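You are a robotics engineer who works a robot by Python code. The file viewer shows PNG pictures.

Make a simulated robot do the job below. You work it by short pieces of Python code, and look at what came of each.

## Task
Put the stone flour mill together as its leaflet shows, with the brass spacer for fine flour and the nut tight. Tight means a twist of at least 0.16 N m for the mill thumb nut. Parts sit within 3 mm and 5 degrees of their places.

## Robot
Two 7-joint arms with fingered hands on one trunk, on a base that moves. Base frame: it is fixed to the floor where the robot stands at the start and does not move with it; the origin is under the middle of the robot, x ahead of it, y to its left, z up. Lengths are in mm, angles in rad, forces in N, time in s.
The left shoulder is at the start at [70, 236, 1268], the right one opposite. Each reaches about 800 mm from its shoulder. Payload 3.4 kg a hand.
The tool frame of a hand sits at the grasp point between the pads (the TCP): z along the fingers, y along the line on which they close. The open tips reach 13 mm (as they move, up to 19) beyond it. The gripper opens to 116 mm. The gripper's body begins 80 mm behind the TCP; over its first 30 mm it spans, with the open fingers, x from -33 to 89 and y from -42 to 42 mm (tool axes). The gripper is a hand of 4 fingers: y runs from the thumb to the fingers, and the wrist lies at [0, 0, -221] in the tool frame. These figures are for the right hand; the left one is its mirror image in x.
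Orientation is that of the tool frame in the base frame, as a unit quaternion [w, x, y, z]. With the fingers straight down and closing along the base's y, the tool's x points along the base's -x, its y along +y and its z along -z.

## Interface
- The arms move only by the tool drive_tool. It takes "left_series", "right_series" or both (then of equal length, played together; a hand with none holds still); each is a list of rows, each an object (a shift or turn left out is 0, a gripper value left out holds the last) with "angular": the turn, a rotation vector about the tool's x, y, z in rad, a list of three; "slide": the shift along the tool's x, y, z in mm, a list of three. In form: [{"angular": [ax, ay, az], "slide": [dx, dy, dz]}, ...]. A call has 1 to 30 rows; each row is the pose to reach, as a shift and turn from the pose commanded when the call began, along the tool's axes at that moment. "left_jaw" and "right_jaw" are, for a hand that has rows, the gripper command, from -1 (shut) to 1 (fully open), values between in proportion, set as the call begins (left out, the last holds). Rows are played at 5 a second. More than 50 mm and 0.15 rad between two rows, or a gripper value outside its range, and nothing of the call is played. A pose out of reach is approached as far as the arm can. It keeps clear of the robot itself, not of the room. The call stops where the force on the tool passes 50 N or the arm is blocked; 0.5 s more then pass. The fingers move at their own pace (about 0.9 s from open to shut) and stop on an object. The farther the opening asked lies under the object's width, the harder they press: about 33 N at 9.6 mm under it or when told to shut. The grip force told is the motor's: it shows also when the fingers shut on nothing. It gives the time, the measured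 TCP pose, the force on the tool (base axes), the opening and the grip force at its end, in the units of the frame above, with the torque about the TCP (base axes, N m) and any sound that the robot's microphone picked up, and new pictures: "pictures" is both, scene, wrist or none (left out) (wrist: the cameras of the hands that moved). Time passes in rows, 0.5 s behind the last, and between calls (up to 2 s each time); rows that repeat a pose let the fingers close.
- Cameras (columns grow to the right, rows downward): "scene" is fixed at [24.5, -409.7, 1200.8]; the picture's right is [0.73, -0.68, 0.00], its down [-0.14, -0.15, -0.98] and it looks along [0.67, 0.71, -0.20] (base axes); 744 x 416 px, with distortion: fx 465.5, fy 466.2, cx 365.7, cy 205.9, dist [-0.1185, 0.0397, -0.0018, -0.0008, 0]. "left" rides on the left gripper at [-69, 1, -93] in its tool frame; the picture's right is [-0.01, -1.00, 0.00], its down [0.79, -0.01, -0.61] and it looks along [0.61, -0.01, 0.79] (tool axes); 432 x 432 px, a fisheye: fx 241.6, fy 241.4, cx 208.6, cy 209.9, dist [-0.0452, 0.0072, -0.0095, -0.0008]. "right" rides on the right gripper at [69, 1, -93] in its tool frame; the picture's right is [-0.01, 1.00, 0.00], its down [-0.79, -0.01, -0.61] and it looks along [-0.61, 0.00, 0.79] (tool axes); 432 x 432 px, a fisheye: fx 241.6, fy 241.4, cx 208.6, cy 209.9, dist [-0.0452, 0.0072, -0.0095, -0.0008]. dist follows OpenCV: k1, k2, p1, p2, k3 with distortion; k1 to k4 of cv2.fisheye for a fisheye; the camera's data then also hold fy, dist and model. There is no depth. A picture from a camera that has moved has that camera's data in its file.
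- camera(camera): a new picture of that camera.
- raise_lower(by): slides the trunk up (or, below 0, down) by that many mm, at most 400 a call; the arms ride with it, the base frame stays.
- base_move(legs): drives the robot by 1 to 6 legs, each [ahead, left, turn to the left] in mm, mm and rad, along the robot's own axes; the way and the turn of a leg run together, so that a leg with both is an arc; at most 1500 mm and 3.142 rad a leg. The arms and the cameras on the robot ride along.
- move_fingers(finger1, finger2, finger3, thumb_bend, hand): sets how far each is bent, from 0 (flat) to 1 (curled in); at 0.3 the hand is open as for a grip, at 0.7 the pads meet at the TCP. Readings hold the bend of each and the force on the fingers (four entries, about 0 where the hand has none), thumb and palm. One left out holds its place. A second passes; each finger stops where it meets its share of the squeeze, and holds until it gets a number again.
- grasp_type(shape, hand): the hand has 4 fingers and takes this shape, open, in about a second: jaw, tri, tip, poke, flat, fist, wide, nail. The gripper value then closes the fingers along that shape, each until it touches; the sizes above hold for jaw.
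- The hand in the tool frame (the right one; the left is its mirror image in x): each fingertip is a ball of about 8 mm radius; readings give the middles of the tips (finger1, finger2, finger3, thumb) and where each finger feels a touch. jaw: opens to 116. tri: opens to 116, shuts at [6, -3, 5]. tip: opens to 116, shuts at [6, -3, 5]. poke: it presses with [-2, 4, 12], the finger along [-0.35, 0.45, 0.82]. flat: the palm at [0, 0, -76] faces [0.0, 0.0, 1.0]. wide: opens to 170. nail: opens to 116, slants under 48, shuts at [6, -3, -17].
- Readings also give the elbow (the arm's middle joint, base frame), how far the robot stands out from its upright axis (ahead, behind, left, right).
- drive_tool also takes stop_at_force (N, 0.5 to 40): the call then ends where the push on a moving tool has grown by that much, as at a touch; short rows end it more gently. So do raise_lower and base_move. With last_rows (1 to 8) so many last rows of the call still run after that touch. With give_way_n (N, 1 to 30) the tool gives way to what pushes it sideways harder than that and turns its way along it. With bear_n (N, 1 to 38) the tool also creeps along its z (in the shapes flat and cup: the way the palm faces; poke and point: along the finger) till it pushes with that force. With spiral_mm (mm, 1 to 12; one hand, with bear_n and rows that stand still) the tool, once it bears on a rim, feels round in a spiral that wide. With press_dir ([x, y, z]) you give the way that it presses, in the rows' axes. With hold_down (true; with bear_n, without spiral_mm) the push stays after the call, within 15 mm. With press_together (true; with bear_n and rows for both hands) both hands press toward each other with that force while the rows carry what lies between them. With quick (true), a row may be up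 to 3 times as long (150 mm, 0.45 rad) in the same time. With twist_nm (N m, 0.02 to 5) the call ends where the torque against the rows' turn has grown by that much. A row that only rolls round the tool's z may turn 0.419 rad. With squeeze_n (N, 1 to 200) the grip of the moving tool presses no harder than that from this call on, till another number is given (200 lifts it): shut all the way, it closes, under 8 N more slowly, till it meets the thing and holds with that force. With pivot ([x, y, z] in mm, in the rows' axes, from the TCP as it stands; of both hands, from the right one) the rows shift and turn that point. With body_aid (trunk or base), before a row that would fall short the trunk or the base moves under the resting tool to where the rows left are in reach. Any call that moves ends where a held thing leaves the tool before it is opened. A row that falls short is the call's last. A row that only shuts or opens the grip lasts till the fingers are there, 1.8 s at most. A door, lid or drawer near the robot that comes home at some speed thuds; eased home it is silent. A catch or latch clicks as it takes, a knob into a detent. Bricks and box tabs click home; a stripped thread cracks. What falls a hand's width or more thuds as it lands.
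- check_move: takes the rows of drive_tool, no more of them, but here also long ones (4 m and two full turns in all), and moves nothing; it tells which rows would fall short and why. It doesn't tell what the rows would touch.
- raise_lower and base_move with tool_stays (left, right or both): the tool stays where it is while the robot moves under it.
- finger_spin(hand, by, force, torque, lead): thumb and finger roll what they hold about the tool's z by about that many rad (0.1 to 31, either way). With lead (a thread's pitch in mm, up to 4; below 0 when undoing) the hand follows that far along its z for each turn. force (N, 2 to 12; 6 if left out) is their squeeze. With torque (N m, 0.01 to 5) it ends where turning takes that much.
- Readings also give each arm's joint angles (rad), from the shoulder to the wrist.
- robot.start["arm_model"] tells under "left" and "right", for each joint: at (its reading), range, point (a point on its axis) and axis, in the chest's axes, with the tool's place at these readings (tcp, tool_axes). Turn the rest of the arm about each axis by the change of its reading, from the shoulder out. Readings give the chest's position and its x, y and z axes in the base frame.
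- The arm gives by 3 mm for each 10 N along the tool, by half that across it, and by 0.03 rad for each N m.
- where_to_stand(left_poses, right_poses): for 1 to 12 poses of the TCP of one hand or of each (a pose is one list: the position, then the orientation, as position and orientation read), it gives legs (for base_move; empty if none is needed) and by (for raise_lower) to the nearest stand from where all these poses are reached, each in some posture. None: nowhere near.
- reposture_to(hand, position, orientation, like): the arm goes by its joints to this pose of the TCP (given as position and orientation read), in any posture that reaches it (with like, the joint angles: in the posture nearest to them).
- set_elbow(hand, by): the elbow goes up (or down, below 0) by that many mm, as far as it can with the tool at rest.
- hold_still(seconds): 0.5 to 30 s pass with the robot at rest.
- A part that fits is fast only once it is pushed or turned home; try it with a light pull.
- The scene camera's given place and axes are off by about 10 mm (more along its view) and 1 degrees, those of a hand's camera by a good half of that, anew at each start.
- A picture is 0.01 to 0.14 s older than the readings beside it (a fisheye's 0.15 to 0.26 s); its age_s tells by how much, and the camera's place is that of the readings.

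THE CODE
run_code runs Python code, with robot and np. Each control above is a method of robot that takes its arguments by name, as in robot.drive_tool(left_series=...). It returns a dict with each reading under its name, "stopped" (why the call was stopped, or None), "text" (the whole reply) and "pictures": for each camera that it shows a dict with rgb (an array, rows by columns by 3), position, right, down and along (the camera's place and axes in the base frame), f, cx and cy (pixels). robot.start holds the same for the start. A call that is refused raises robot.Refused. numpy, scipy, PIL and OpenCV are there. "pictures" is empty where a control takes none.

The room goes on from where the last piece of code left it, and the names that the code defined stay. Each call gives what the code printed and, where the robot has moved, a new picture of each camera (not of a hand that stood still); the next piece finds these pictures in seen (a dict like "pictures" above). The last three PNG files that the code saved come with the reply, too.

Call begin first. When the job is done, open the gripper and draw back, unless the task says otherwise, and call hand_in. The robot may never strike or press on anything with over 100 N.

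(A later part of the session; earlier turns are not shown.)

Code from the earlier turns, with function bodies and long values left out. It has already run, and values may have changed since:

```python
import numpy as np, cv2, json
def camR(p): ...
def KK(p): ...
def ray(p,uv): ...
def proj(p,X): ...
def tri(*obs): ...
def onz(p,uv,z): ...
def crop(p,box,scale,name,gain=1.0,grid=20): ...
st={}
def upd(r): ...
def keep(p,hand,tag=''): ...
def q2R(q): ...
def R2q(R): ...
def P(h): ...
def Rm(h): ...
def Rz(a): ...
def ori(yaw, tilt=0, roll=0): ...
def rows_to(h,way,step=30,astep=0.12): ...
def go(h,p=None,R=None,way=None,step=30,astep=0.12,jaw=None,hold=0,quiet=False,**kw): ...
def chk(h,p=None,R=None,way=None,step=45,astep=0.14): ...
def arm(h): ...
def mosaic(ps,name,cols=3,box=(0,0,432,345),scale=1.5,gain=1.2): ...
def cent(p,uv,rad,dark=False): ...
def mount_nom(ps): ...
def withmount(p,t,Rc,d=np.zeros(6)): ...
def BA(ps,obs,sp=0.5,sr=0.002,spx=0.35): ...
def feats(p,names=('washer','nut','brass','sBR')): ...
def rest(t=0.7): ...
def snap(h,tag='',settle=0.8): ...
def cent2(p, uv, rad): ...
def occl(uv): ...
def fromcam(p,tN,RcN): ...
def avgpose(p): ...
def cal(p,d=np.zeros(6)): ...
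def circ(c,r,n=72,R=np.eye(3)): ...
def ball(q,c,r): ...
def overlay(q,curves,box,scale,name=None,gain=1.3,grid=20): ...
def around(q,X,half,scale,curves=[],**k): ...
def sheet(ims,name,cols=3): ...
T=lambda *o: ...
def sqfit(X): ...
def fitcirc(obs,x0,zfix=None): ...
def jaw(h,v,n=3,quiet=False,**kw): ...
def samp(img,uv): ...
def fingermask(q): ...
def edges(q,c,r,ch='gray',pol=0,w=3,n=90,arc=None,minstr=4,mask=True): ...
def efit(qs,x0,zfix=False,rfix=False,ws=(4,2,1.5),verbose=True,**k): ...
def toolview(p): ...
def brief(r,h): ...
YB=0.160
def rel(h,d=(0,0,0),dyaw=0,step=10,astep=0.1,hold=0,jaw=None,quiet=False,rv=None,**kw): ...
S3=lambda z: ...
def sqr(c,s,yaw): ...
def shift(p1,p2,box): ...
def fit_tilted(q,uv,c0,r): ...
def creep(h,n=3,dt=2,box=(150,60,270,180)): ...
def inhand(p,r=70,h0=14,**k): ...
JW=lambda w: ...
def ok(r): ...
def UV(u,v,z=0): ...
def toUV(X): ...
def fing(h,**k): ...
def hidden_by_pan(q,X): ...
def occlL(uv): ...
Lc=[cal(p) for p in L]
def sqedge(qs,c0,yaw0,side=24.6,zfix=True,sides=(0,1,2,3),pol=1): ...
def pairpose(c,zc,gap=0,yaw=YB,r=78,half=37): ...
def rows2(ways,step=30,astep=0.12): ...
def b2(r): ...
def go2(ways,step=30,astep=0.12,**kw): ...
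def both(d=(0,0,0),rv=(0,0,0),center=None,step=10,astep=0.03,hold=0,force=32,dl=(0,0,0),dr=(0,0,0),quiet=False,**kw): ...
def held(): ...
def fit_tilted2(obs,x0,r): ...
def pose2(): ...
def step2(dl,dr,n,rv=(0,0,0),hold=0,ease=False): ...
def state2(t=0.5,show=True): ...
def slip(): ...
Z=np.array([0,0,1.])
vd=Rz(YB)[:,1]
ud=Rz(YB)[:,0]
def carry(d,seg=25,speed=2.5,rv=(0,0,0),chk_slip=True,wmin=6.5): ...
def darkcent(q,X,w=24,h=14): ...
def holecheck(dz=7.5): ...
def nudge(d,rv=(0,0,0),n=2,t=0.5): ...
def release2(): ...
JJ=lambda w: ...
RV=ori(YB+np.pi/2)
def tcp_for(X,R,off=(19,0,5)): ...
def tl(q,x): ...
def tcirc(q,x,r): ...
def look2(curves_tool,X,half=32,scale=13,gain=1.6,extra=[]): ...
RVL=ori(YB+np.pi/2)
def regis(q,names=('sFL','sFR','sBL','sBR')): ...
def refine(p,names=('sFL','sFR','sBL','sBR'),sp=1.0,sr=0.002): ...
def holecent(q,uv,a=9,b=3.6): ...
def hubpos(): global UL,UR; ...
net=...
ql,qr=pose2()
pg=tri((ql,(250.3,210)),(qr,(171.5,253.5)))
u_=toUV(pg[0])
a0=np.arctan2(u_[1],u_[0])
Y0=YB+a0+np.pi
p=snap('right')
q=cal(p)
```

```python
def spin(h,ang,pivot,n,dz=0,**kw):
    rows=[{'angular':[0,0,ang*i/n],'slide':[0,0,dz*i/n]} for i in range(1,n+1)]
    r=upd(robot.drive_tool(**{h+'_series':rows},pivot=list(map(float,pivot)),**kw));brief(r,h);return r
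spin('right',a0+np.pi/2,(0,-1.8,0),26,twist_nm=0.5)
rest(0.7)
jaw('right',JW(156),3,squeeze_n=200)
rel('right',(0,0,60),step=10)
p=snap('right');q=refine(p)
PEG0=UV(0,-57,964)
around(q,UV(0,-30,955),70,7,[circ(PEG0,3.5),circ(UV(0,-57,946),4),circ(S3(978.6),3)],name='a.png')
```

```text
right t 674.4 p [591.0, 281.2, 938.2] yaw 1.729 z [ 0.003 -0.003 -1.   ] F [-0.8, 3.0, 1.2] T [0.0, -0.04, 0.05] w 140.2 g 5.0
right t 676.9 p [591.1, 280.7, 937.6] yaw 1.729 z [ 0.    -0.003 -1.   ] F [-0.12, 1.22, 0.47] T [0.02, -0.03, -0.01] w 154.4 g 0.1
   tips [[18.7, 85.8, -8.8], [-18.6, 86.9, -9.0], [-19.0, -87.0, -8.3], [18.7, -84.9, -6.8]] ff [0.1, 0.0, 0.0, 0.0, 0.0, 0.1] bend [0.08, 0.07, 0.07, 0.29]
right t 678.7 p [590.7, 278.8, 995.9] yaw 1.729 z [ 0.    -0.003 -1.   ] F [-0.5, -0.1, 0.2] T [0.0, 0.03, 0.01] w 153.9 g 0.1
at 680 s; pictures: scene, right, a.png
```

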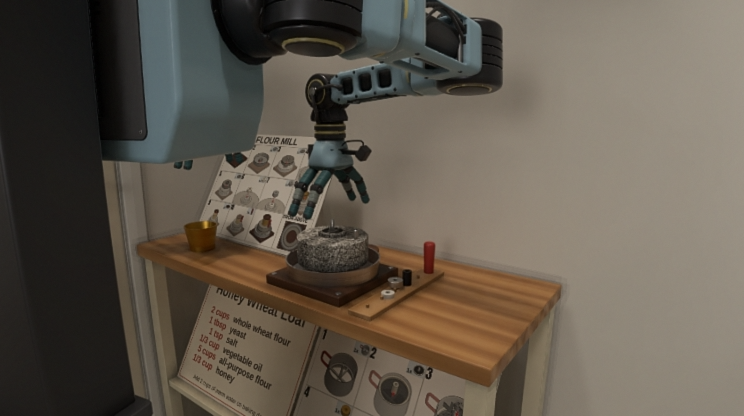

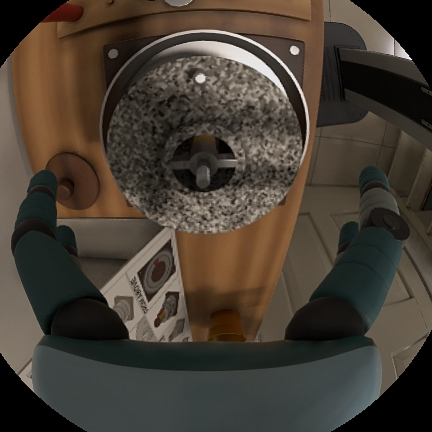

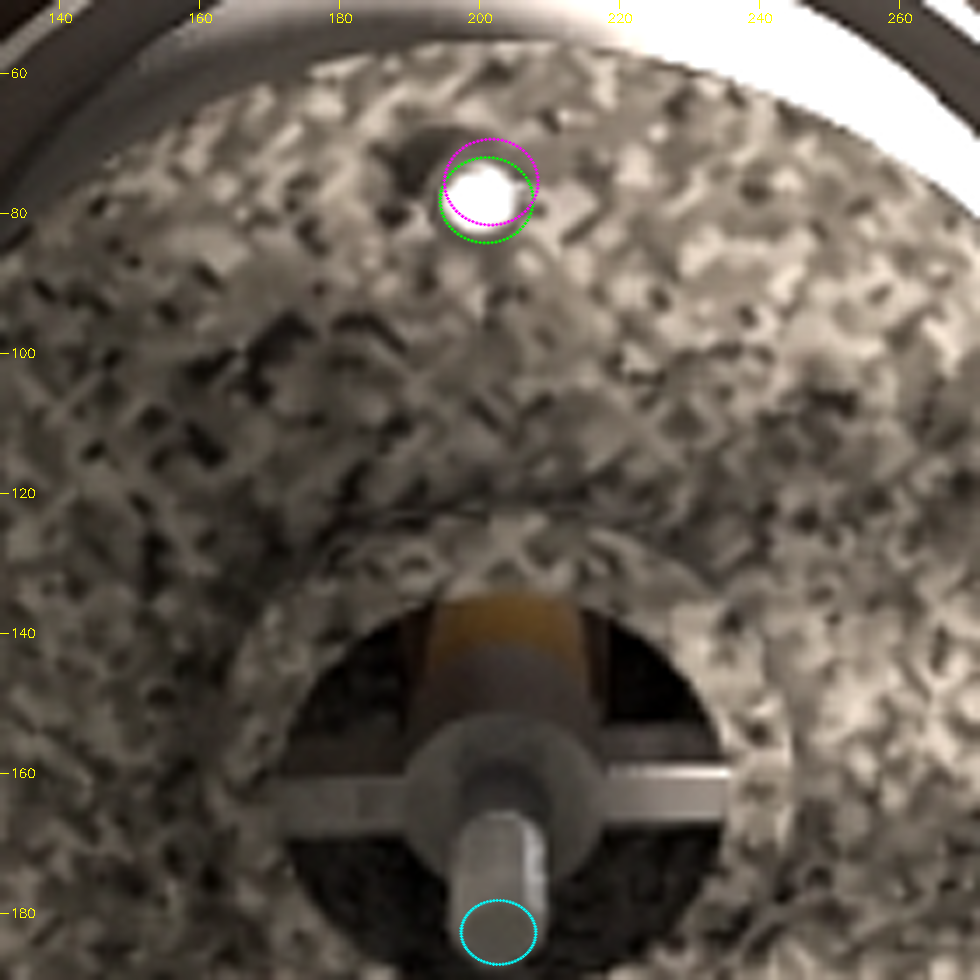

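```python
upd(robot.grasp_type(shape='nail',hand='right'))
ok(go('right',way=[(UV(0,-40,1020),RV),(UV(-20,-150,985),RV)],step=20))
W=[snap('right')]
RW=ori(YB+np.pi+np.pi/4)
ok(go('right',UV(-35,-165,985),RW,astep=0.13));arm('right')
for w in(48,34,24,10): jaw('right',JJ(w),5)
jaw('right',JJ(36),4)
ok(go('right',UV(-35,-165,935),RW))
W.append(snap('right'))
sc=snap('scene',settle=0);crop(sc,(340,190,460,320),7,'b.png',1.6)
Wc=[cal(p) for p in W]
sheet([around(q,UV(-5,-143,868),70,6,[circ(UV(-22,-145,870.5),12),circ(UV(19.4,-134.5,878.2),14)],gain=1.5,grid=10) for q in Wc],'a.png',2)
```

```text
right t 682.8 p [597.6, 130.0, 985.6] yaw 1.729 z [ 0.001  0.002 -1.   ] F [-0.8, 0.3, -0.5] T [0.02, 0.0, -0.04] w 115.5 g 0.0
right t 688.0 p [587.1, 111.6, 984.1] yaw -2.195 z [-0.004 -0.    -1.   ] F [0.2, 0.5, 0.7] T [0.0, 0.01, 0.02] w 115.5 g 0.1
right [1.491, 1.077, -1.803, 2.178, -1.777, 1.342, -0.993] elbow [546.9, -181.3, 1279.6] chest [161.8, 160.1, 1298.6] out [528.0, 263.0, 525.0, 530.0]
right t 690.4 p [587.0, 111.4, 984.2] yaw -2.195 z [-0.006  0.004 -1.   ] F [-0.06, -0.11, -0.03] T [0.06, -0.02, 0.0] w 47.3 g 0.2
   tips [[19.1, 30.0, -12.8], [-18.6, 28.2, -12.9], [-18.5, -28.3, -13.9], [18.0, -27.4, -13.8]] ff [0.0, 0.1, 0.0, 0.0, 0.0, 0.1] bend [0.58, 0.58, 0.58, 0.48]
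right t 692.0 p [587.0, 111.4, 984.2] yaw -2.195 z [-0.006  0.004 -1.   ] F [-0.14, 0.1, -0.05] T [-0.01, -0.03, 0.0] w 33.2 g 0.1
   tips [[19.4, 24.1, -17.2], [-18.7, 23.5, -16.9], [-19.0, -24.3, -17.4], [18.0, -24.2, -16.7]] ff [0.0, 0.1, 0.0, 0.1, 0.0, 0.1] bend [0.62, 0.62, 0.62, 0.48]
right t 693.6 p [587.0, 111.4, 984.2] yaw -2.195 z [-0.006  0.004 -1.   ] F [-0.11, 0.17, -0.15] T [-0.01, 0.03, 0.02] w 24.0 g 0.1
   tips [[18.6, 20.0, -18.3], [-19.1, 19.9, -18.2], [-18.3, -20.0, -17.8], [18.0, -19.9, -17.9]] ff [0.1, 0.0, 0.0, 0.0, 0.1, 0.1] bend [0.67, 0.67, 0.67, 0.48]
right t 695.4 p [587.0, 111.4, 984.2] yaw -2.195 z [-0.006  0.004 -1.   ] F [0.31, 0.05, -0.05] T [0.0, 0.03, -0.01] w 9.5 g 0.0
   tips [[18.7, 12.2, -16.7], [-19.4, 12.7, -16.5], [-18.9, -13.0, -17.7], [17.6, -12.6, -16.6]] ff [0.0, 0.1, 0.0, 0.0, 0.1, 0.0] bend [0.72, 0.72, 0.72, 0.48]
right t 696.8 p [587.0, 111.4, 984.2] yaw -2.195 z [-0.006  0.004 -1.   ] F [0.04, -0.06, -0.36] T [0.01, 0.02, -0.04] w 35.2 g 0.0
   tips [[18.6, 26.2, -16.1], [-19.1, 25.6, -17.7], [-19.5, -24.8, -17.4], [18.6, -24.7, -17.6]] ff [0.1, 0.0, 0.0, 0.1, 0.1, 0.0] bend [0.61, 0.61, 0.61, 0.48]
right t 698.0 p [585.6, 111.9, 934.0] yaw -2.196 z [ 0.003 -0.001 -1.   ] F [-0.4, 0.7, 0.6] T [0.02, 0.01, 0.0] w 35.2 g 0.0
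at 699 s; pictures: scene, right, b.png, a.png
```

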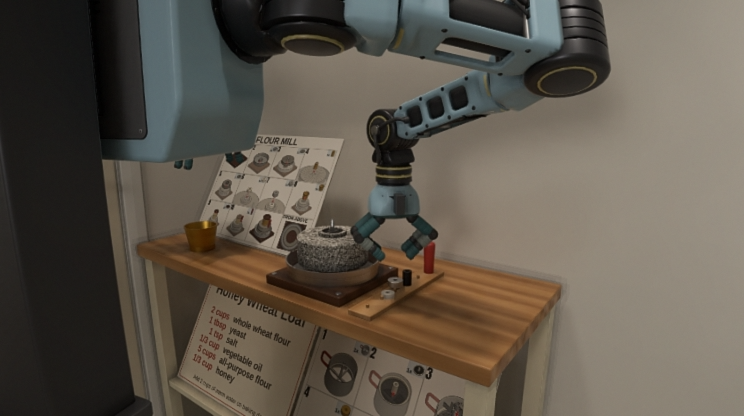

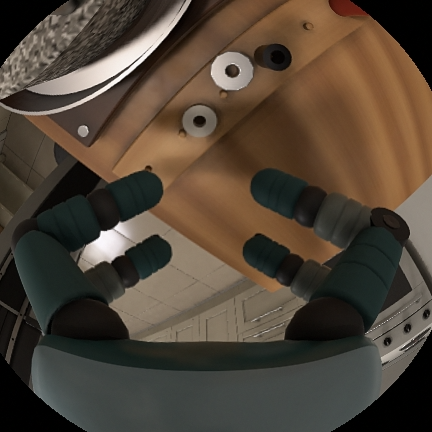

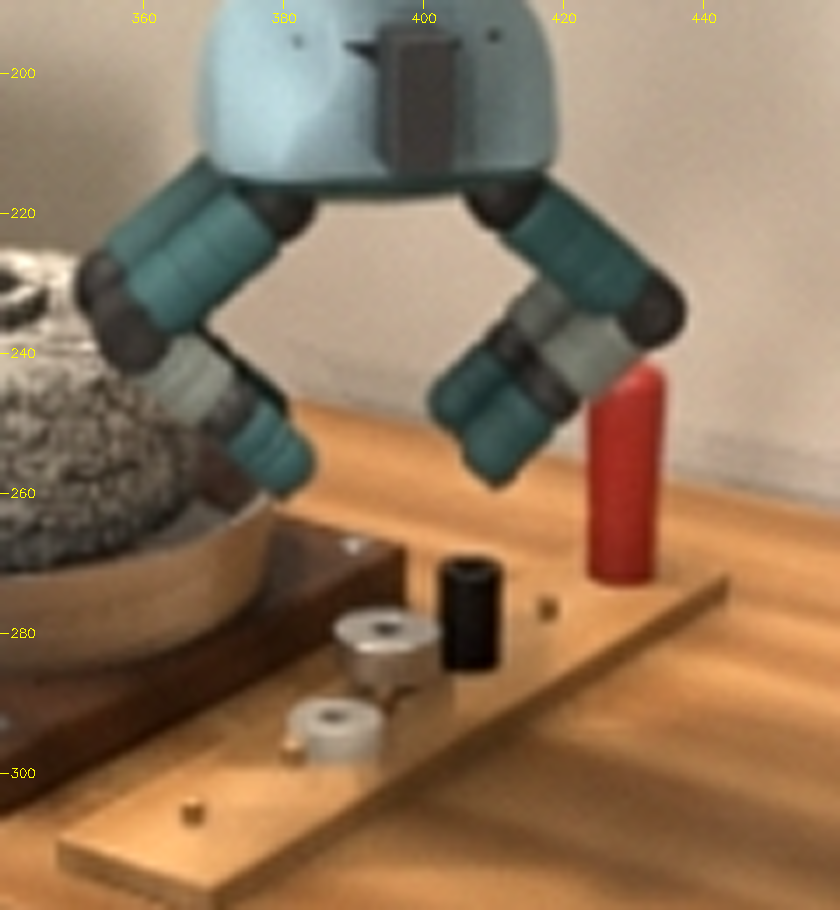

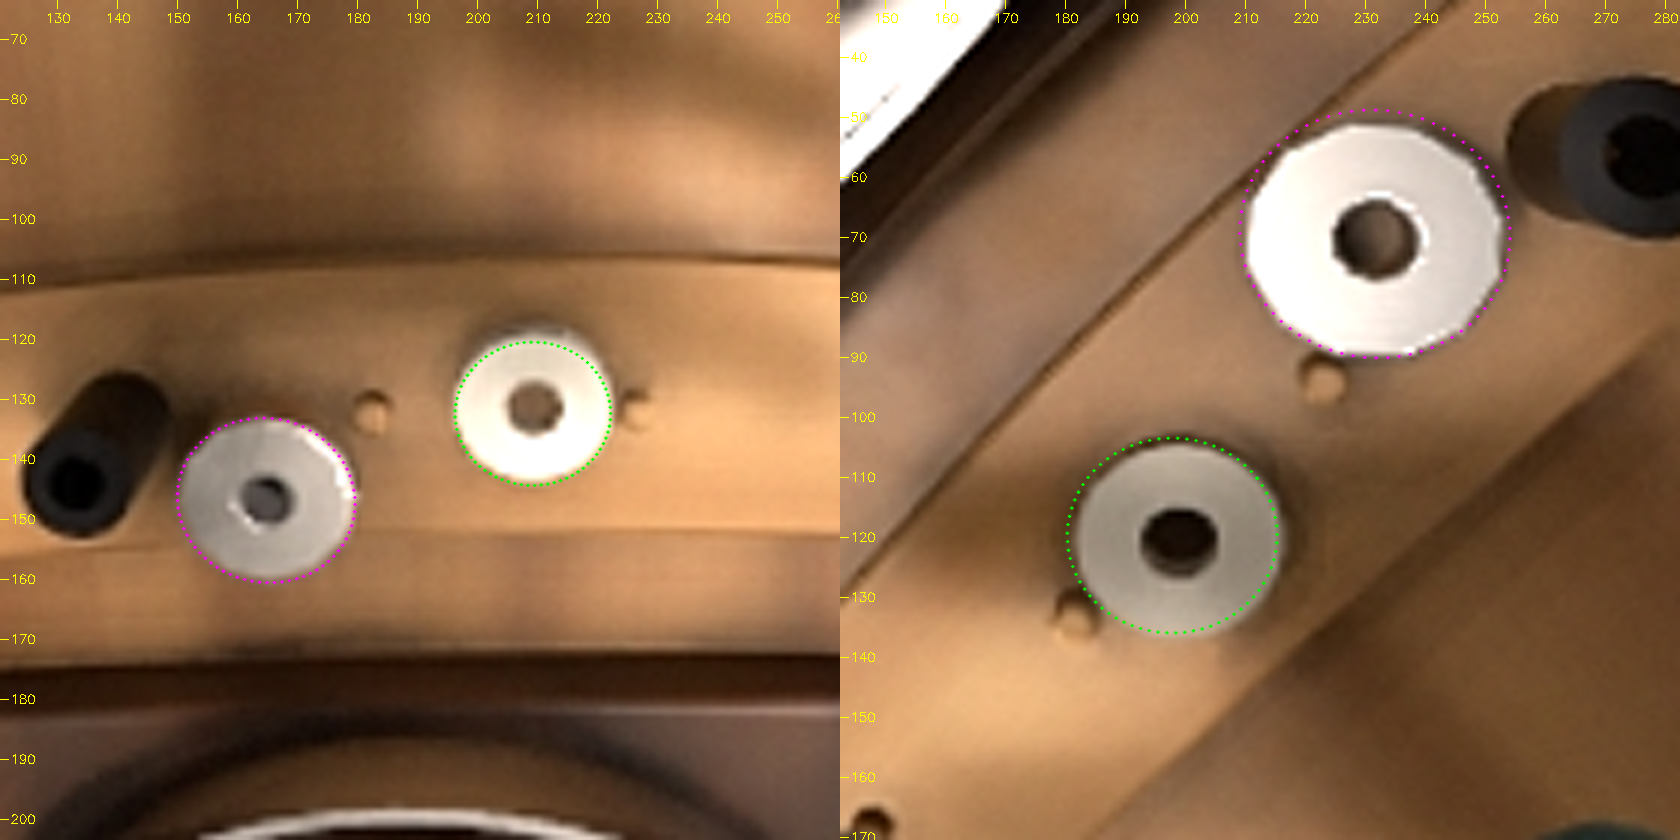

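```python
wa=efit(Wc,np.r_[UV(-22,-145,870.5),12],ch='blue',pol=-1,ws=(2,1.5,1));print(toUV(wa[:3]))
wi=efit(Wc,np.r_[UV(-22,-145,870.5),4.4],ch='blue',pol=1,ws=(2,1.5,1));print(toUV(wi[:3]))
nu=efit(Wc,np.r_[UV(19.4,-134.5,878.2),13.5],ch='blue',pol=-1,ws=(2,1.5,1));print(toUV(nu[:3]))
ni=efit(Wc,np.r_[UV(19.4,-134.5,878.2),4.3],ch='blue',pol=1,ws=(2,1.5,1));print(toUV(ni[:3]))
print('pins',toUV(tri((Wc[0],(182.5,132.5)),(Wc[1],(223,94.5)))[0]),toUV(tri((Wc[0],(226.5,132.5)),(Wc[1],(181.5,134.5)))[0]))
upd(robot.grasp_type(shape='jaw',hand='right'))
jaw('right',JJ(33),4,quiet=True)
WA=np.r_[wa[:2],870.5]
ok(go('right',tcp_for(WA+[0,0,22],RW),RW,step=10))
p=snap('right');q=cal(p)
w2=efit([q],np.r_[WA,12],zfix=True,ch='blue',pol=-1,ws=(2,1.5,1));print((q['R'].T@(w2[:3]-q['tcp'])).round(1))
d=tcp_for(w2[:3],RW)-q['tcp']
ok(rel('right',(d[0],d[1],-12),step=3,stop_at_force=3))
rel('right',(0,0,-16),step=1,stop_at_force=3)
p=snap('right');q=cal(p);print(q['tcp'],st['right_mean force'],st['right_finger forces'],st.get('right_touch'))
around(q,WA,55,9,[circ(w2[:3],12),tcirc(q,(19,0,5),12)],name='a.png',gain=1.5,grid=10)
```

```text
[595.22 133.06 870.46  11.94] mad 0.16 [90, 90]
[ -22.  -146.1  870.5]
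[595.11 133.06 870.53   4.42] mad 0.19 [90, 90]
[ -22.1 -146.1  870.5]
[633.81 150.47 878.62  13.24] mad 0.27 [90, 90]
[  18.8 -135.1  878.6]
[633.85 150.51 878.79   4.32] mad 0.20 [90, 90]
[  18.9 -135.   878.8]
pins [   3.  -144.6  867.5] [ -38.2 -144.5  868.8]
right t 703.2 p [583.4, 119.0, 898.1] yaw -2.195 z [ 0.003 -0.001 -1.   ] F [-0.2, -0.8, 0.0] T [-0.01, 0.01, 0.0] w 31.6 g 0.0
[595.57 133.8  870.5   11.96] mad 0.09 [90]
[18.3  0.7 28. ]
right t 705.4 p [584.4, 117.0, 887.7] yaw -2.195 z [ 0.004  0.    -1.   ] F [0.4, -0.3, 0.2] T [0.0, 0.02, 0.02] w 31.6 g 0.2
right t 709.1 p [584.6, 117.5, 873.6] yaw -2.195 z [ 0.004  0.    -1.   ] F [0.3, 0.6, 1.1] T [0.01, 0.04, -0.02] w 33.0 g 0.1
   >> stopped in row 16 (right hand): the force on the tool changed by as much as was asked; the commanded pose now lies on the row's line, as far along as the tool got
[584.49887602 117.94596251 874.00987553] [0.25, -0.16, 1.72] [0.1, 0.1, 2.3, 0.0, 0.0, 0.0] [None, None, [-18.6, -26.5, 13.9], None]
at 710 s; pictures: scene, right, a.png
```

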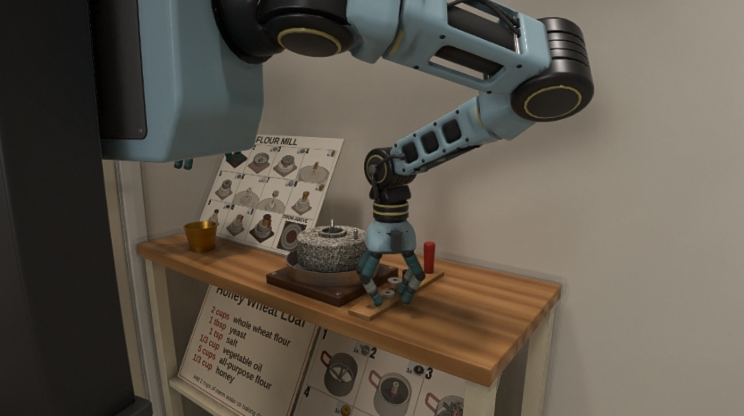

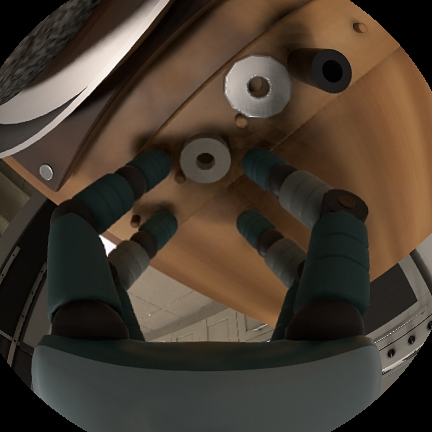

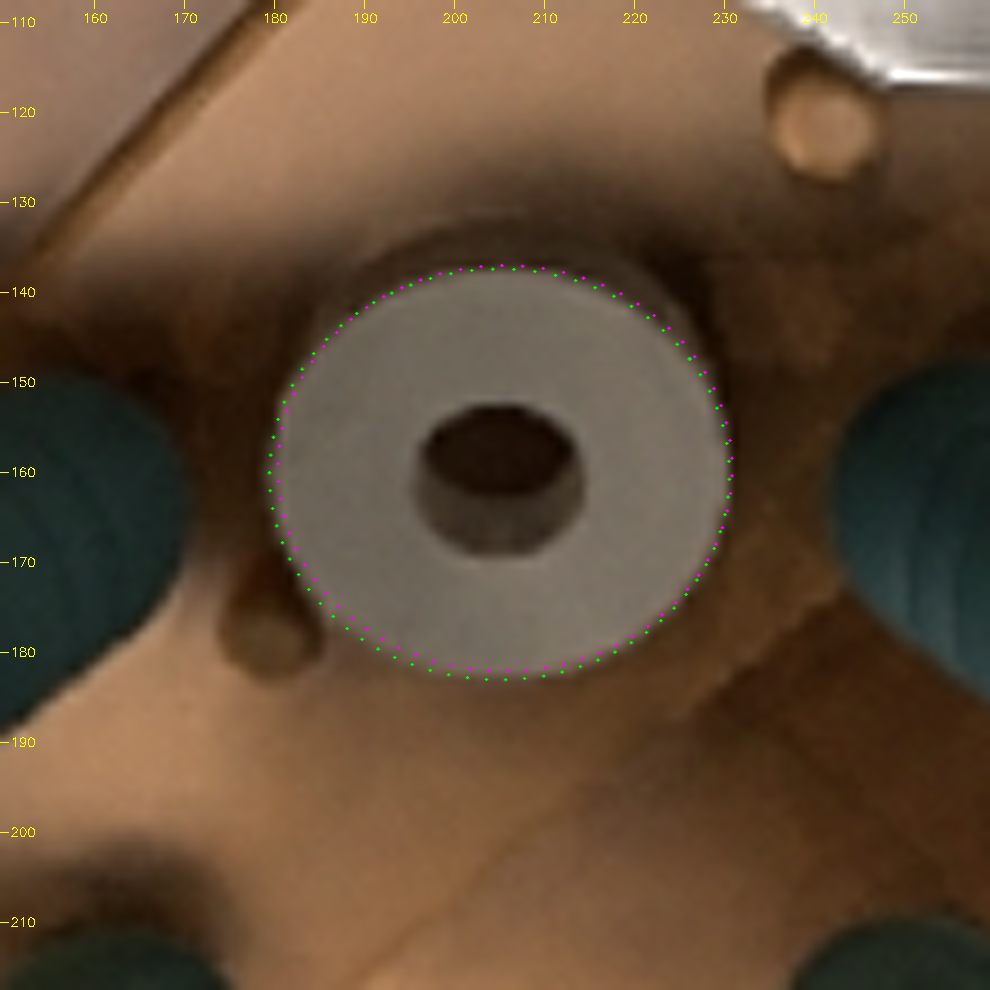

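```python
r=upd(robot.drive_tool(right_series=[{'angular':[0,-0.05,0],'slide':[0,0,-1.5]}]*2,pivot=[19,0,5]));brief(r,'right')
r=upd(robot.drive_tool(right_series=[{}]*6,bear_n=3));brief(r,'right');print(st['right_finger forces'],st.get('right_touch'))
r=upd(robot.drive_tool(right_series=[{}]*10,bear_n=3,right_jaw=-1,squeeze_n=7));brief(r,'right');print(st['right_finger forces'],st.get('right_touch'),st['right_fingertips'])
RWg=Rm('right').copy()
p=snap('right');qg=cal(p)
wg=efit([qg],np.r_[WA,12],zfix=True,ch='blue',pol=1*-1,ws=(2,1.5,1));WT=qg['R'].T@(wg[:3]-qg['tcp']);print(WT)
r=rel('right',(0,0,12),step=3)
p=snap('right');q=cal(p);print(st['right_finger forces'],st.get('right_touch'))
sheet([overlay(k,[circ(tl(k,WT),12,R=k['R']@qg['R'].T),circ(tl(k,WT),4.4,R=k['R']@qg['R'].T)],(160,115,250,205),9,gain=1.6,grid=10) for k in(qg,q)],'a.png',2)
```

```text
right t 710.6 p [584.1, 118.0, 876.6] yaw -2.195 z [-0.025 -0.04  -0.999] F [0.1, 0.4, 0.9] T [-0.02, 0.01, -0.01] w 33.0 g 0.1
right t 712.0 p [585.1, 117.7, 875.1] yaw -2.195 z [-0.025 -0.04  -0.999] F [-0.31, -0.33, 1.67] T [0.07, -0.02, -0.03] w 33.1 g 0.1
[1.2, 0.1, 0.1, 0.0, 2.4, 0.0] [[23.4, 26.8, 13.9], None, None, [22.9, -26.8, 14.3]]
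right t 714.2 p [585.1, 118.2, 875.1] yaw -2.194 z [-0.022 -0.04  -0.999] F [0.22, -0.19, 3.13] T [0.04, -0.04, -0.01] w 13.6 g 7.6
[8.4, 0.0, 0.1, 0.1, 6.6, 0.1] [[19.8, 13.7, 6.4], None, None, [17.1, -12.3, 5.4]] [[18.1, 16.2, 3.9], [-19.2, 5.0, 3.4], [-19.7, -7.3, 3.9], [18.5, -16.8, 4.4]]
[596.05 133.6  870.5   11.97] mad 0.09 [57]
[19.4560889  -0.20030291  3.18060923]
right t 716.2 p [584.6, 117.8, 885.8] yaw -2.192 z [-0.024 -0.041 -0.999] F [0.2, 0.0, 1.1] T [0.01, 0.01, -0.01] w 13.0 g 6.9
[5.4, 0.0, 0.0, 0.0, 5.6, 0.0] [[18.1, 12.4, 6.8], None, None, [19.5, -12.1, 7.1]]
at 717 s; pictures: scene, right, a.png
```

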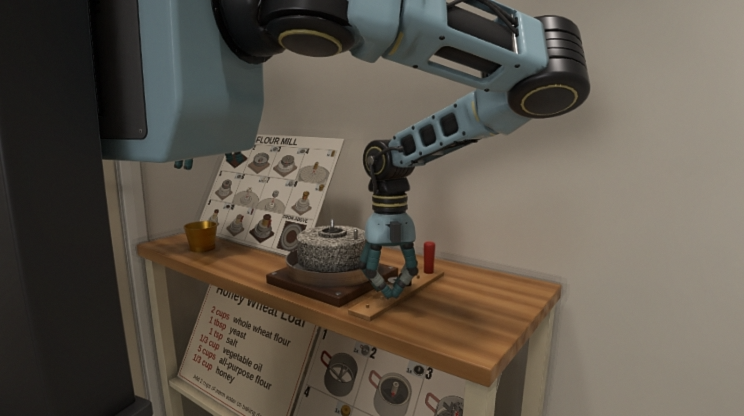

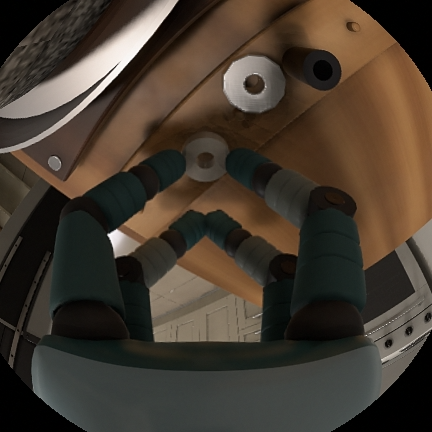

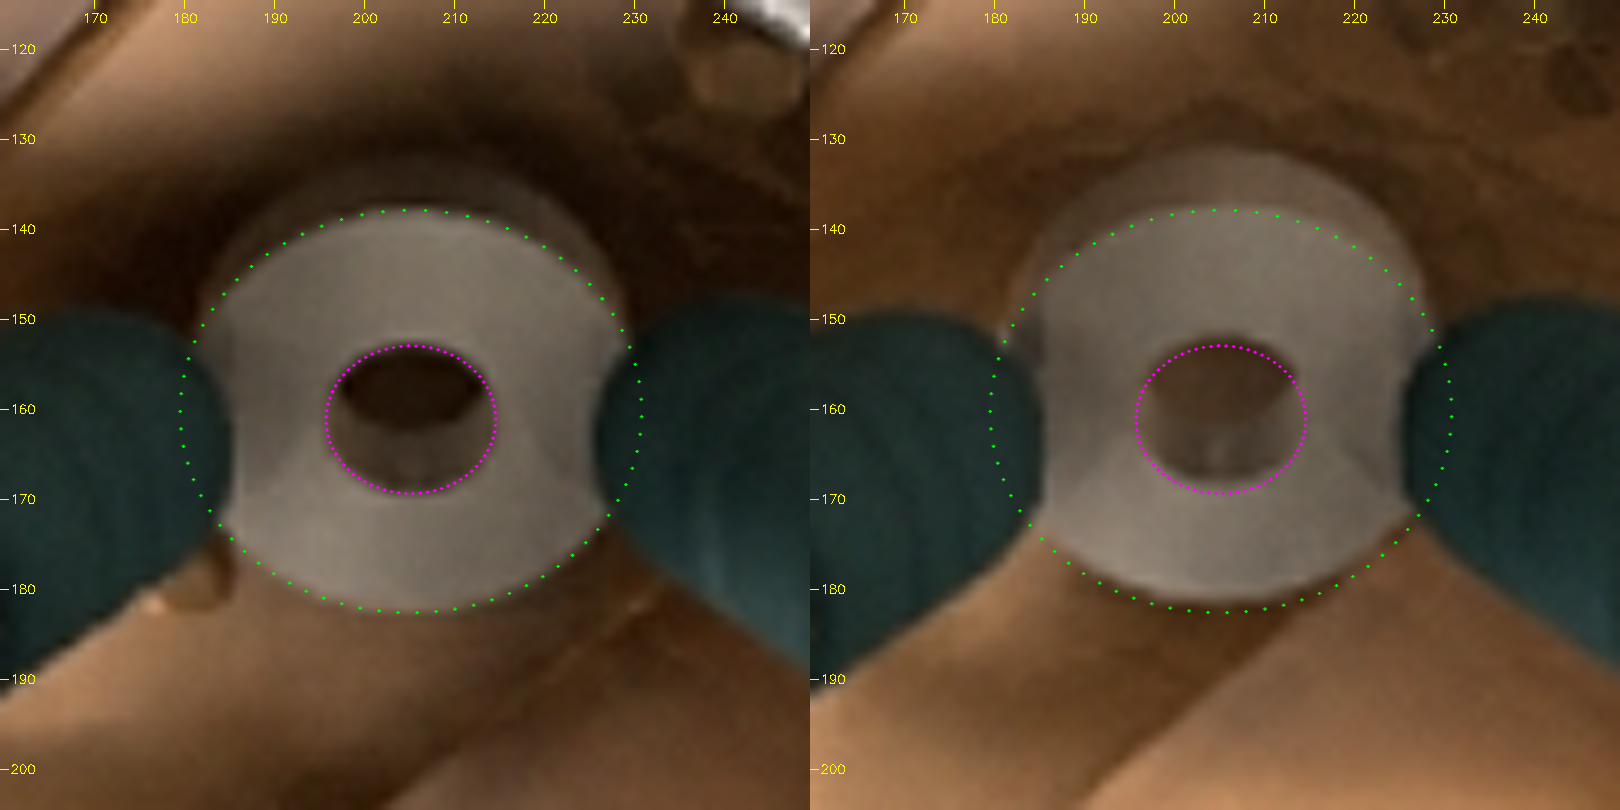

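```python
p1=p;p2=snap('right',settle=3);print(shift(p1,p2,(186,136,226,184)),st.get('right_touch'))
Rrel=qg['R'].T.copy()      # part's upright frame in the tool frame
RWp=Rz(-np.pi/4)@qg['R']
WB=np.array([19.4,-0.2,4.0])+Rrel@np.array([0,0,-10.])
if abs(shift(p1,p2,(186,136,226,184))[1])<0.7:
    ok(rel('right',(0,0,125),step=8))
    ok(go('right',tcp_for(S3(998),RWp,WB),RWp,step=10,astep=0.06))
    ok(go('left',UV(0,150,990),ori(YB+np.pi/2,-0.1),step=20));arm('left')
    q=refine(snap('right'))
    ok(rel('right',S3(983)-tl(q,WB),step=4))
    def pcirc(q,x,r): return circ(tl(q,x),r,R=q['R']@Rrel)
    def look3(parts,X,half=28,scale=15,gain=1.6):
        rest(0.6);ql=refine(snap('left',settle=0));qr=refine(snap('right',settle=0))
        cv=[pcirc(qr,x,r) for x,r in parts]+[circ(S3(978.6),2.9),np.array([S3(950),S3(978.6)])]
        sheet([around(ql,X,half,scale,cv,gain=gain,grid=10),around(qr,X,int(half*1.5),scale/1.5,cv,gain=gain,grid=10)],'a.png',2)
        print('part in uv',toUV(tl(qr,parts[0][0])),'tcp',qr['tcp'].round(1),st['right_mean force']);return ql,qr
    WT2=np.array([19.4,-0.2,4.0])
    ql,qr=look3([(WB,12),(WT2,4.4),(WB,4.4)],S3(985))
```

```text
[ 0.03 -0.13] [[18.6, 11.7, 7.1], None, None, [18.6, -11.6, 6.9]]
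right t 721.0 p [585.1, 118.2, 892.6] yaw -2.192 z [-0.024 -0.041 -0.999] F [0.4, 0.9, 0.8] T [-0.01, -0.03, 0.01] w 0.5 g 0.1
   >> stopped in row 3 (right hand): the held thing left the tool; the commanded pose is now the measured one
Traceback (most recent call last):
  File "code85", line 7, in <module>
    ok(rel('right',(0,0,125),step=8))
    ~~^^^^^^^^^^^^^^^^^^^^^^^^^^^^^^^
  File "code36", line 3, in ok
    if r['stopped']: raise RuntimeError(r['stopped'])
                     ^^^^^^^^^^^^^^^^^^^^^^^^^^^^^^^^
RuntimeError: stopped in row 3 (right hand): the held thing left the tool; the commanded pose is now the measured one
at 721 s; pictures: scene, right
```

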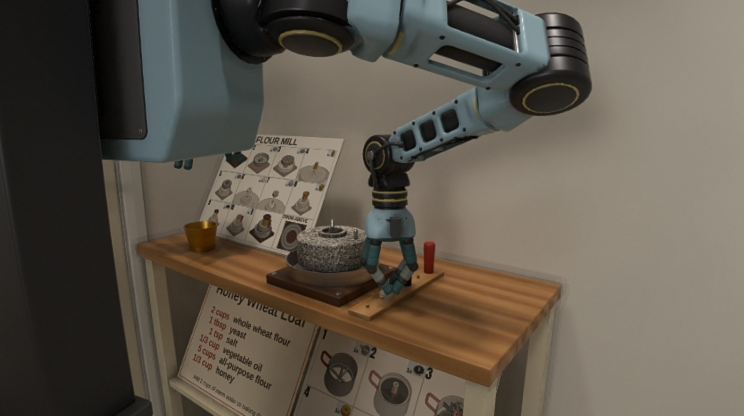

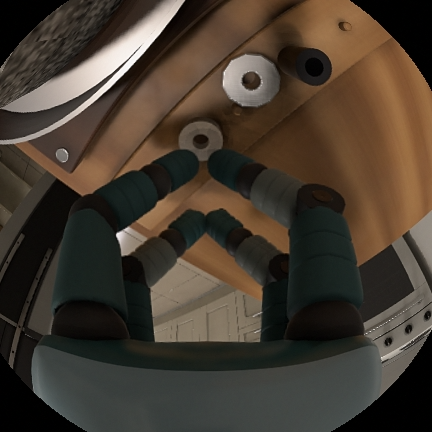

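```python
ok(rel('right',(0,0,45),step=8))
upd(robot.grasp_type(shape='jaw',hand='right')) if False else None
ok(go('right',UV(-35,-160,975),RW,step=15))
upd(robot.grasp_type(shape='nail',hand='right'))
jaw('right',JJ(35),6,squeeze_n=200)
NOFF=np.array([19,0,-17.])
ok(go('right',tcp_for(WA+[0,0,25],RW,NOFF),RW,step=12))
p=snap('right');q=cal(p)
w2=efit([q],np.r_[WA,12],zfix=True,ch='blue',pol=-1,ws=(5,3,1.5,1));print((q['R'].T@(w2[:3]-q['tcp'])).round(1),toUV(w2[:3]))
around(q,w2[:3],70,7,[circ(w2[:3],12)],name='a.png',gain=1.5,grid=10)
```

```text
right t 722.7 p [583.7, 116.6, 936.7] yaw -2.192 z [-0.024 -0.041 -0.999] F [-0.1, -0.9, -0.2] T [0.01, -0.02, 0.06] w 0.0 g 6.9
right t 724.0 p [584.9, 118.4, 976.1] yaw -2.199 z [ 0.002  0.001 -1.   ] F [0.7, -0.1, 0.6] T [0.03, -0.01, 0.02] w 0.0 g 7.0
right t 727.4 p [584.9, 118.5, 976.0] yaw -2.199 z [ 0.002  0.001 -1.   ] F [0.08, -0.07, 0.04] T [0.0, -0.01, 0.01] w 34.0 g 0.1
   tips [[19.0, 25.0, -17.3], [-18.3, 25.5, -16.9], [-19.7, -25.0, -17.2], [19.3, -25.3, -16.9]] ff [0.0, 0.1, 0.0, 0.1, 0.1, 0.0] bend [0.61, 0.62, 0.62, 0.48]
right t 730.4 p [582.6, 118.0, 878.8] yaw -2.199 z [ 0.002  0.001 -1.   ] F [0.1, 0.2, -0.1] T [0.04, 0.03, 0.01] w 34.0 g 0.0
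[594.29 136.12 870.5   11.91] mad 0.08 [90]
[21.  -2.   8.4] [ -22.5 -142.9  870.5]
at 731 s; pictures: scene, right, a.png
```

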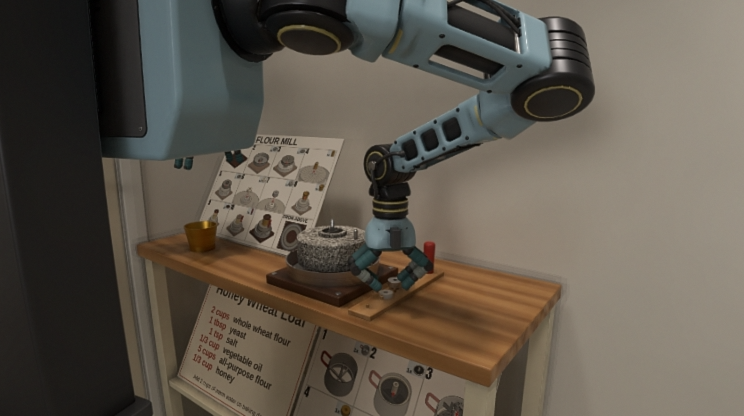

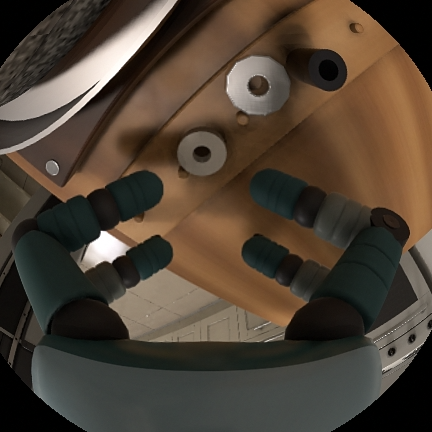

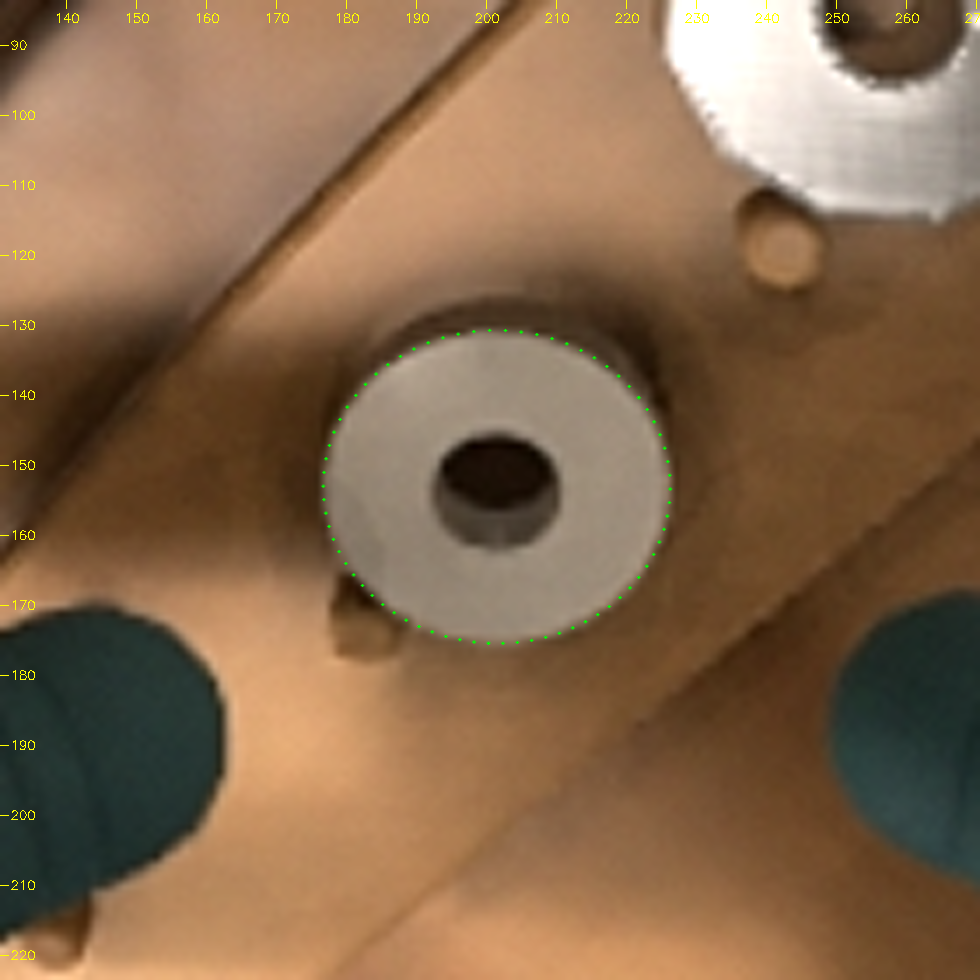

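```python
WA=w2[:3].copy()
d=tcp_for(WA,RW,NOFF)-q['tcp']
ok(rel('right',(d[0],d[1],-15),step=3,stop_at_force=3,rv=Rm('right')@np.array([0,-0.02,0])))
rel('right',(0,0,-18),step=1.2,stop_at_force=2.5)
print(st['right_finger forces'],st.get('right_touch'))
r=upd(robot.drive_tool(right_series=[{}]*6,bear_n=3));brief(r,'right');print(st['right_finger forces'],st.get('right_touch'),st['right_fingertips'])
p=snap('right');q=cal(p);w3=efit([q],np.r_[WA,12],zfix=True,ch='blue',pol=-1,ws=(2,1.5,1));print((q['R'].T@(w3[:3]-q['tcp'])).round(1))
r=upd(robot.drive_tool(right_series=[{}]*10,bear_n=3,right_jaw=-1,squeeze_n=5));brief(r,'right');print(st['right_finger forces'],st.get('right_touch'),st['right_fingertips'])
p=snap('right');qg=cal(p)
wg=efit([qg],np.r_[WA,4.4],zfix=True,ch='blue',pol=1,ws=(2,1.5,1));WT=qg['R'].T@(wg[:3]-qg['tcp']);print(WT)
r=rel('right',(0,0,9),step=3)
p=snap('right');q=cal(p);print(st['right_finger forces'],st.get('right_touch'),st['right_fingertips'])
sheet([overlay(k,[circ(tl(k,WT),12,R=k['R']@qg['R'].T),circ(tl(k,WT),4.4,R=k['R']@qg['R'].T)],(150,130,260,235),8,gain=1.6,grid=10) for k in(qg,q)],'a.png',2)
```

```text
right t 732.8 p [582.7, 122.4, 864.7] yaw -2.197 z [-0.012 -0.015 -1.   ] F [0.0, -0.8, 0.3] T [0.0, -0.01, 0.01] w 34.0 g 0.1
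right t 735.7 p [584.5, 121.1, 853.0] yaw -2.197 z [-0.011 -0.014 -1.   ] F [0.4, -0.4, 0.9] T [-0.01, -0.02, -0.02] w 34.9 g 0.0
   >> stopped in row 12 (right hand): the force on the tool changed by as much as was asked; the commanded pose now lies on the row's line, as far along as the tool got
[0.2, 0.1, 0.0, 0.0, 0.5, 0.1] [None, None, None, [22.7, -24.2, -7.6]]
right t 737.1 p [584.3, 121.3, 852.5] yaw -2.197 z [-0.011 -0.014 -1.   ] F [0.52, -0.34, 1.82] T [0.07, 0.01, -0.03] w 33.2 g 0.0
[0.2, 0.1, 0.0, 0.0, 2.2, 0.0] [None, None, None, [23.7, -22.9, -8.7]] [[19.0, 25.0, -17.3], [-18.3, 25.5, -16.9], [-19.7, -25.0, -17.2], [19.2, -23.6, -16.8]]
[594.36 135.87 870.5   11.9 ] mad 0.06 [90]
[ 17.8  -0.4 -18.5]
right t 740.1 p [583.7, 121.9, 851.4] yaw -2.197 z [-0.011 -0.014 -1.   ] F [-0.26, 0.15, 2.41] T [0.06, -0.04, -0.01] w 13.0 g 4.6
[5.3, 0.1, 0.1, 0.0, 5.6, 0.0] [[18.7, 11.9, -14.8], None, None, [20.1, -13.0, -14.8]] [[18.8, 17.0, -17.7], [-18.3, 6.2, -17.5], [-19.7, -5.9, -17.6], [19.0, -17.7, -18.8]]
[594.68 135.84 870.5    4.48] mad 0.09 [90]
[ 17.20715429  -0.00191083 -18.72404392]
right t 741.9 p [583.0, 121.4, 859.8] yaw -2.199 z [-0.012 -0.015 -1.   ] F [-0.3, 0.1, 0.2] T [-0.01, -0.01, 0.03] w 12.7 g 5.3
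[3.8, 0.1, 0.0, 0.1, 3.7, 0.0] [[17.5, 12.0, -16.0], None, None, [18.8, -11.5, -16.8]] [[18.6, 17.8, -18.2], [-18.3, 6.2, -17.5], [-19.7, -5.9, -17.6], [19.0, -17.7, -18.8]]
at 743 s; pictures: scene, right, a.png
```

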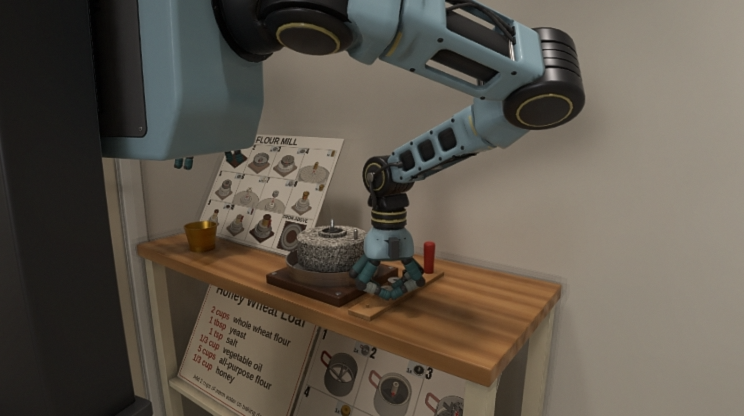

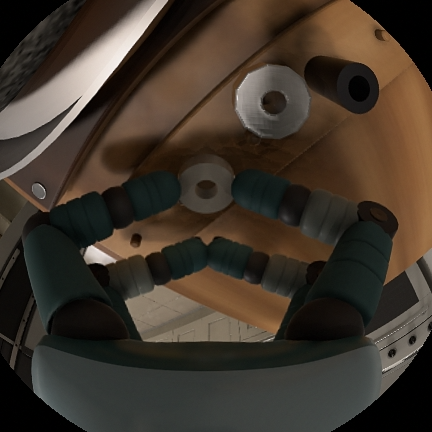

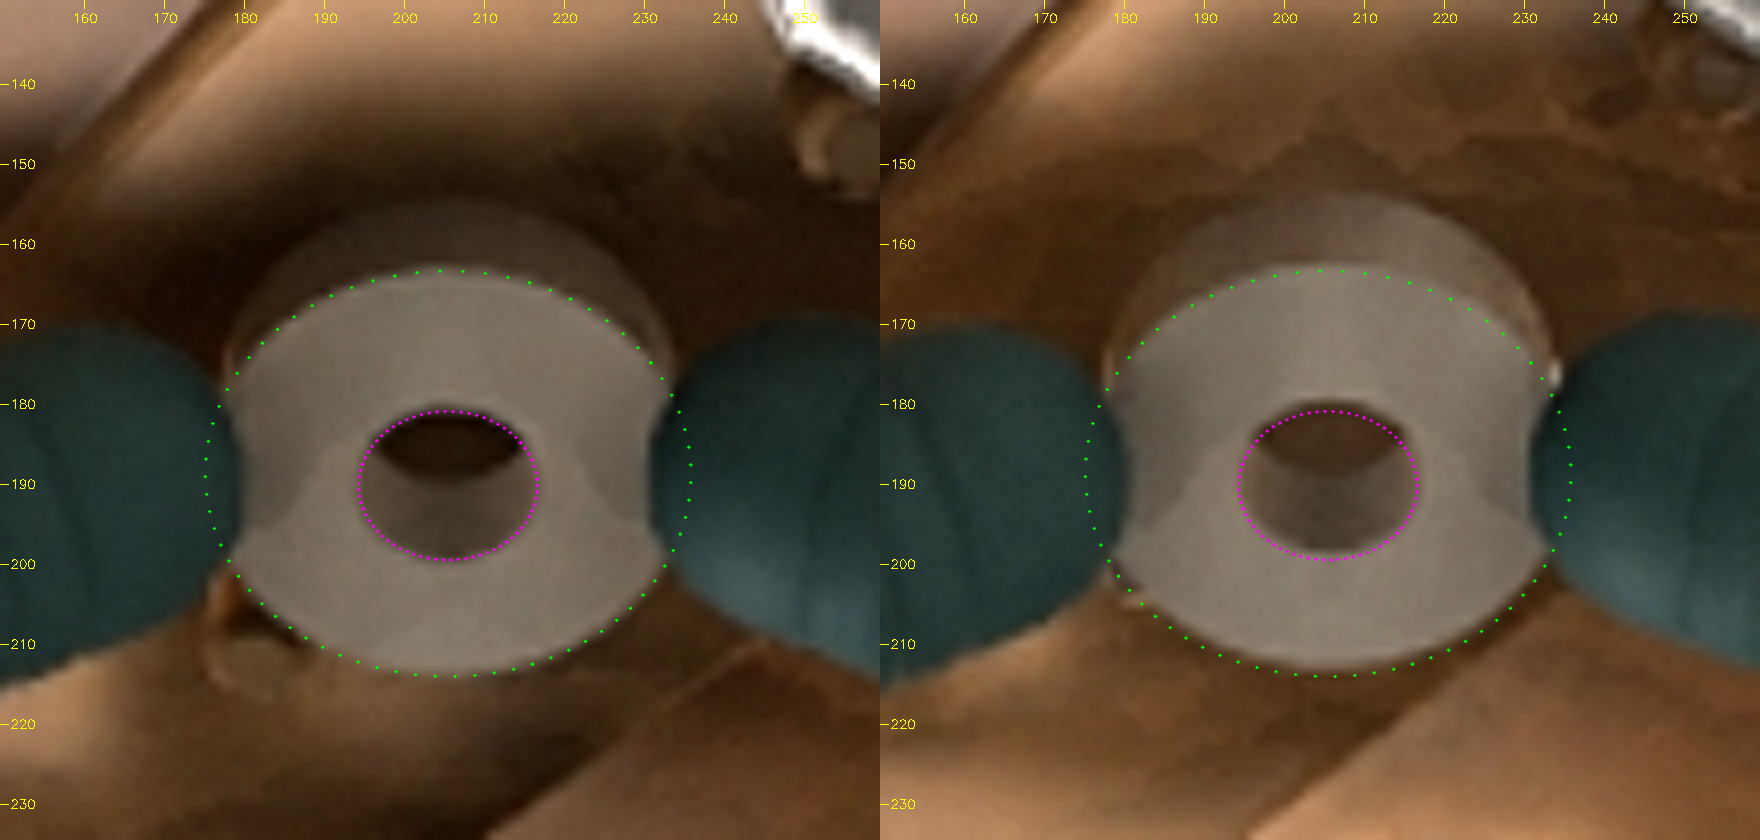

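```python
cn=[toUV(onz(Lc[-1],uv,860)) for uv in [(125,53),(127,91)]];print(cn)
qW=cal(W[0]);print([toUV(onz(qW,uv,860)) for uv in [(200,107),(240,106.5),(200,152)]])
around(qW,UV(-95,-150,860),40,12,[UV(*cn[0]),UV(*cn[1])],name='a.png',gain=1.5,grid=10)
```

```text
[array([-103.5, -124.9,  860. ]), array([-103.8, -165.2,  860. ])]
[array([ -13.6, -167.8,  860. ]), array([ -51. , -168.6,  860. ]), array([ -12.5, -120.6,  860. ])]
at 743 s; pictures: a.png
```

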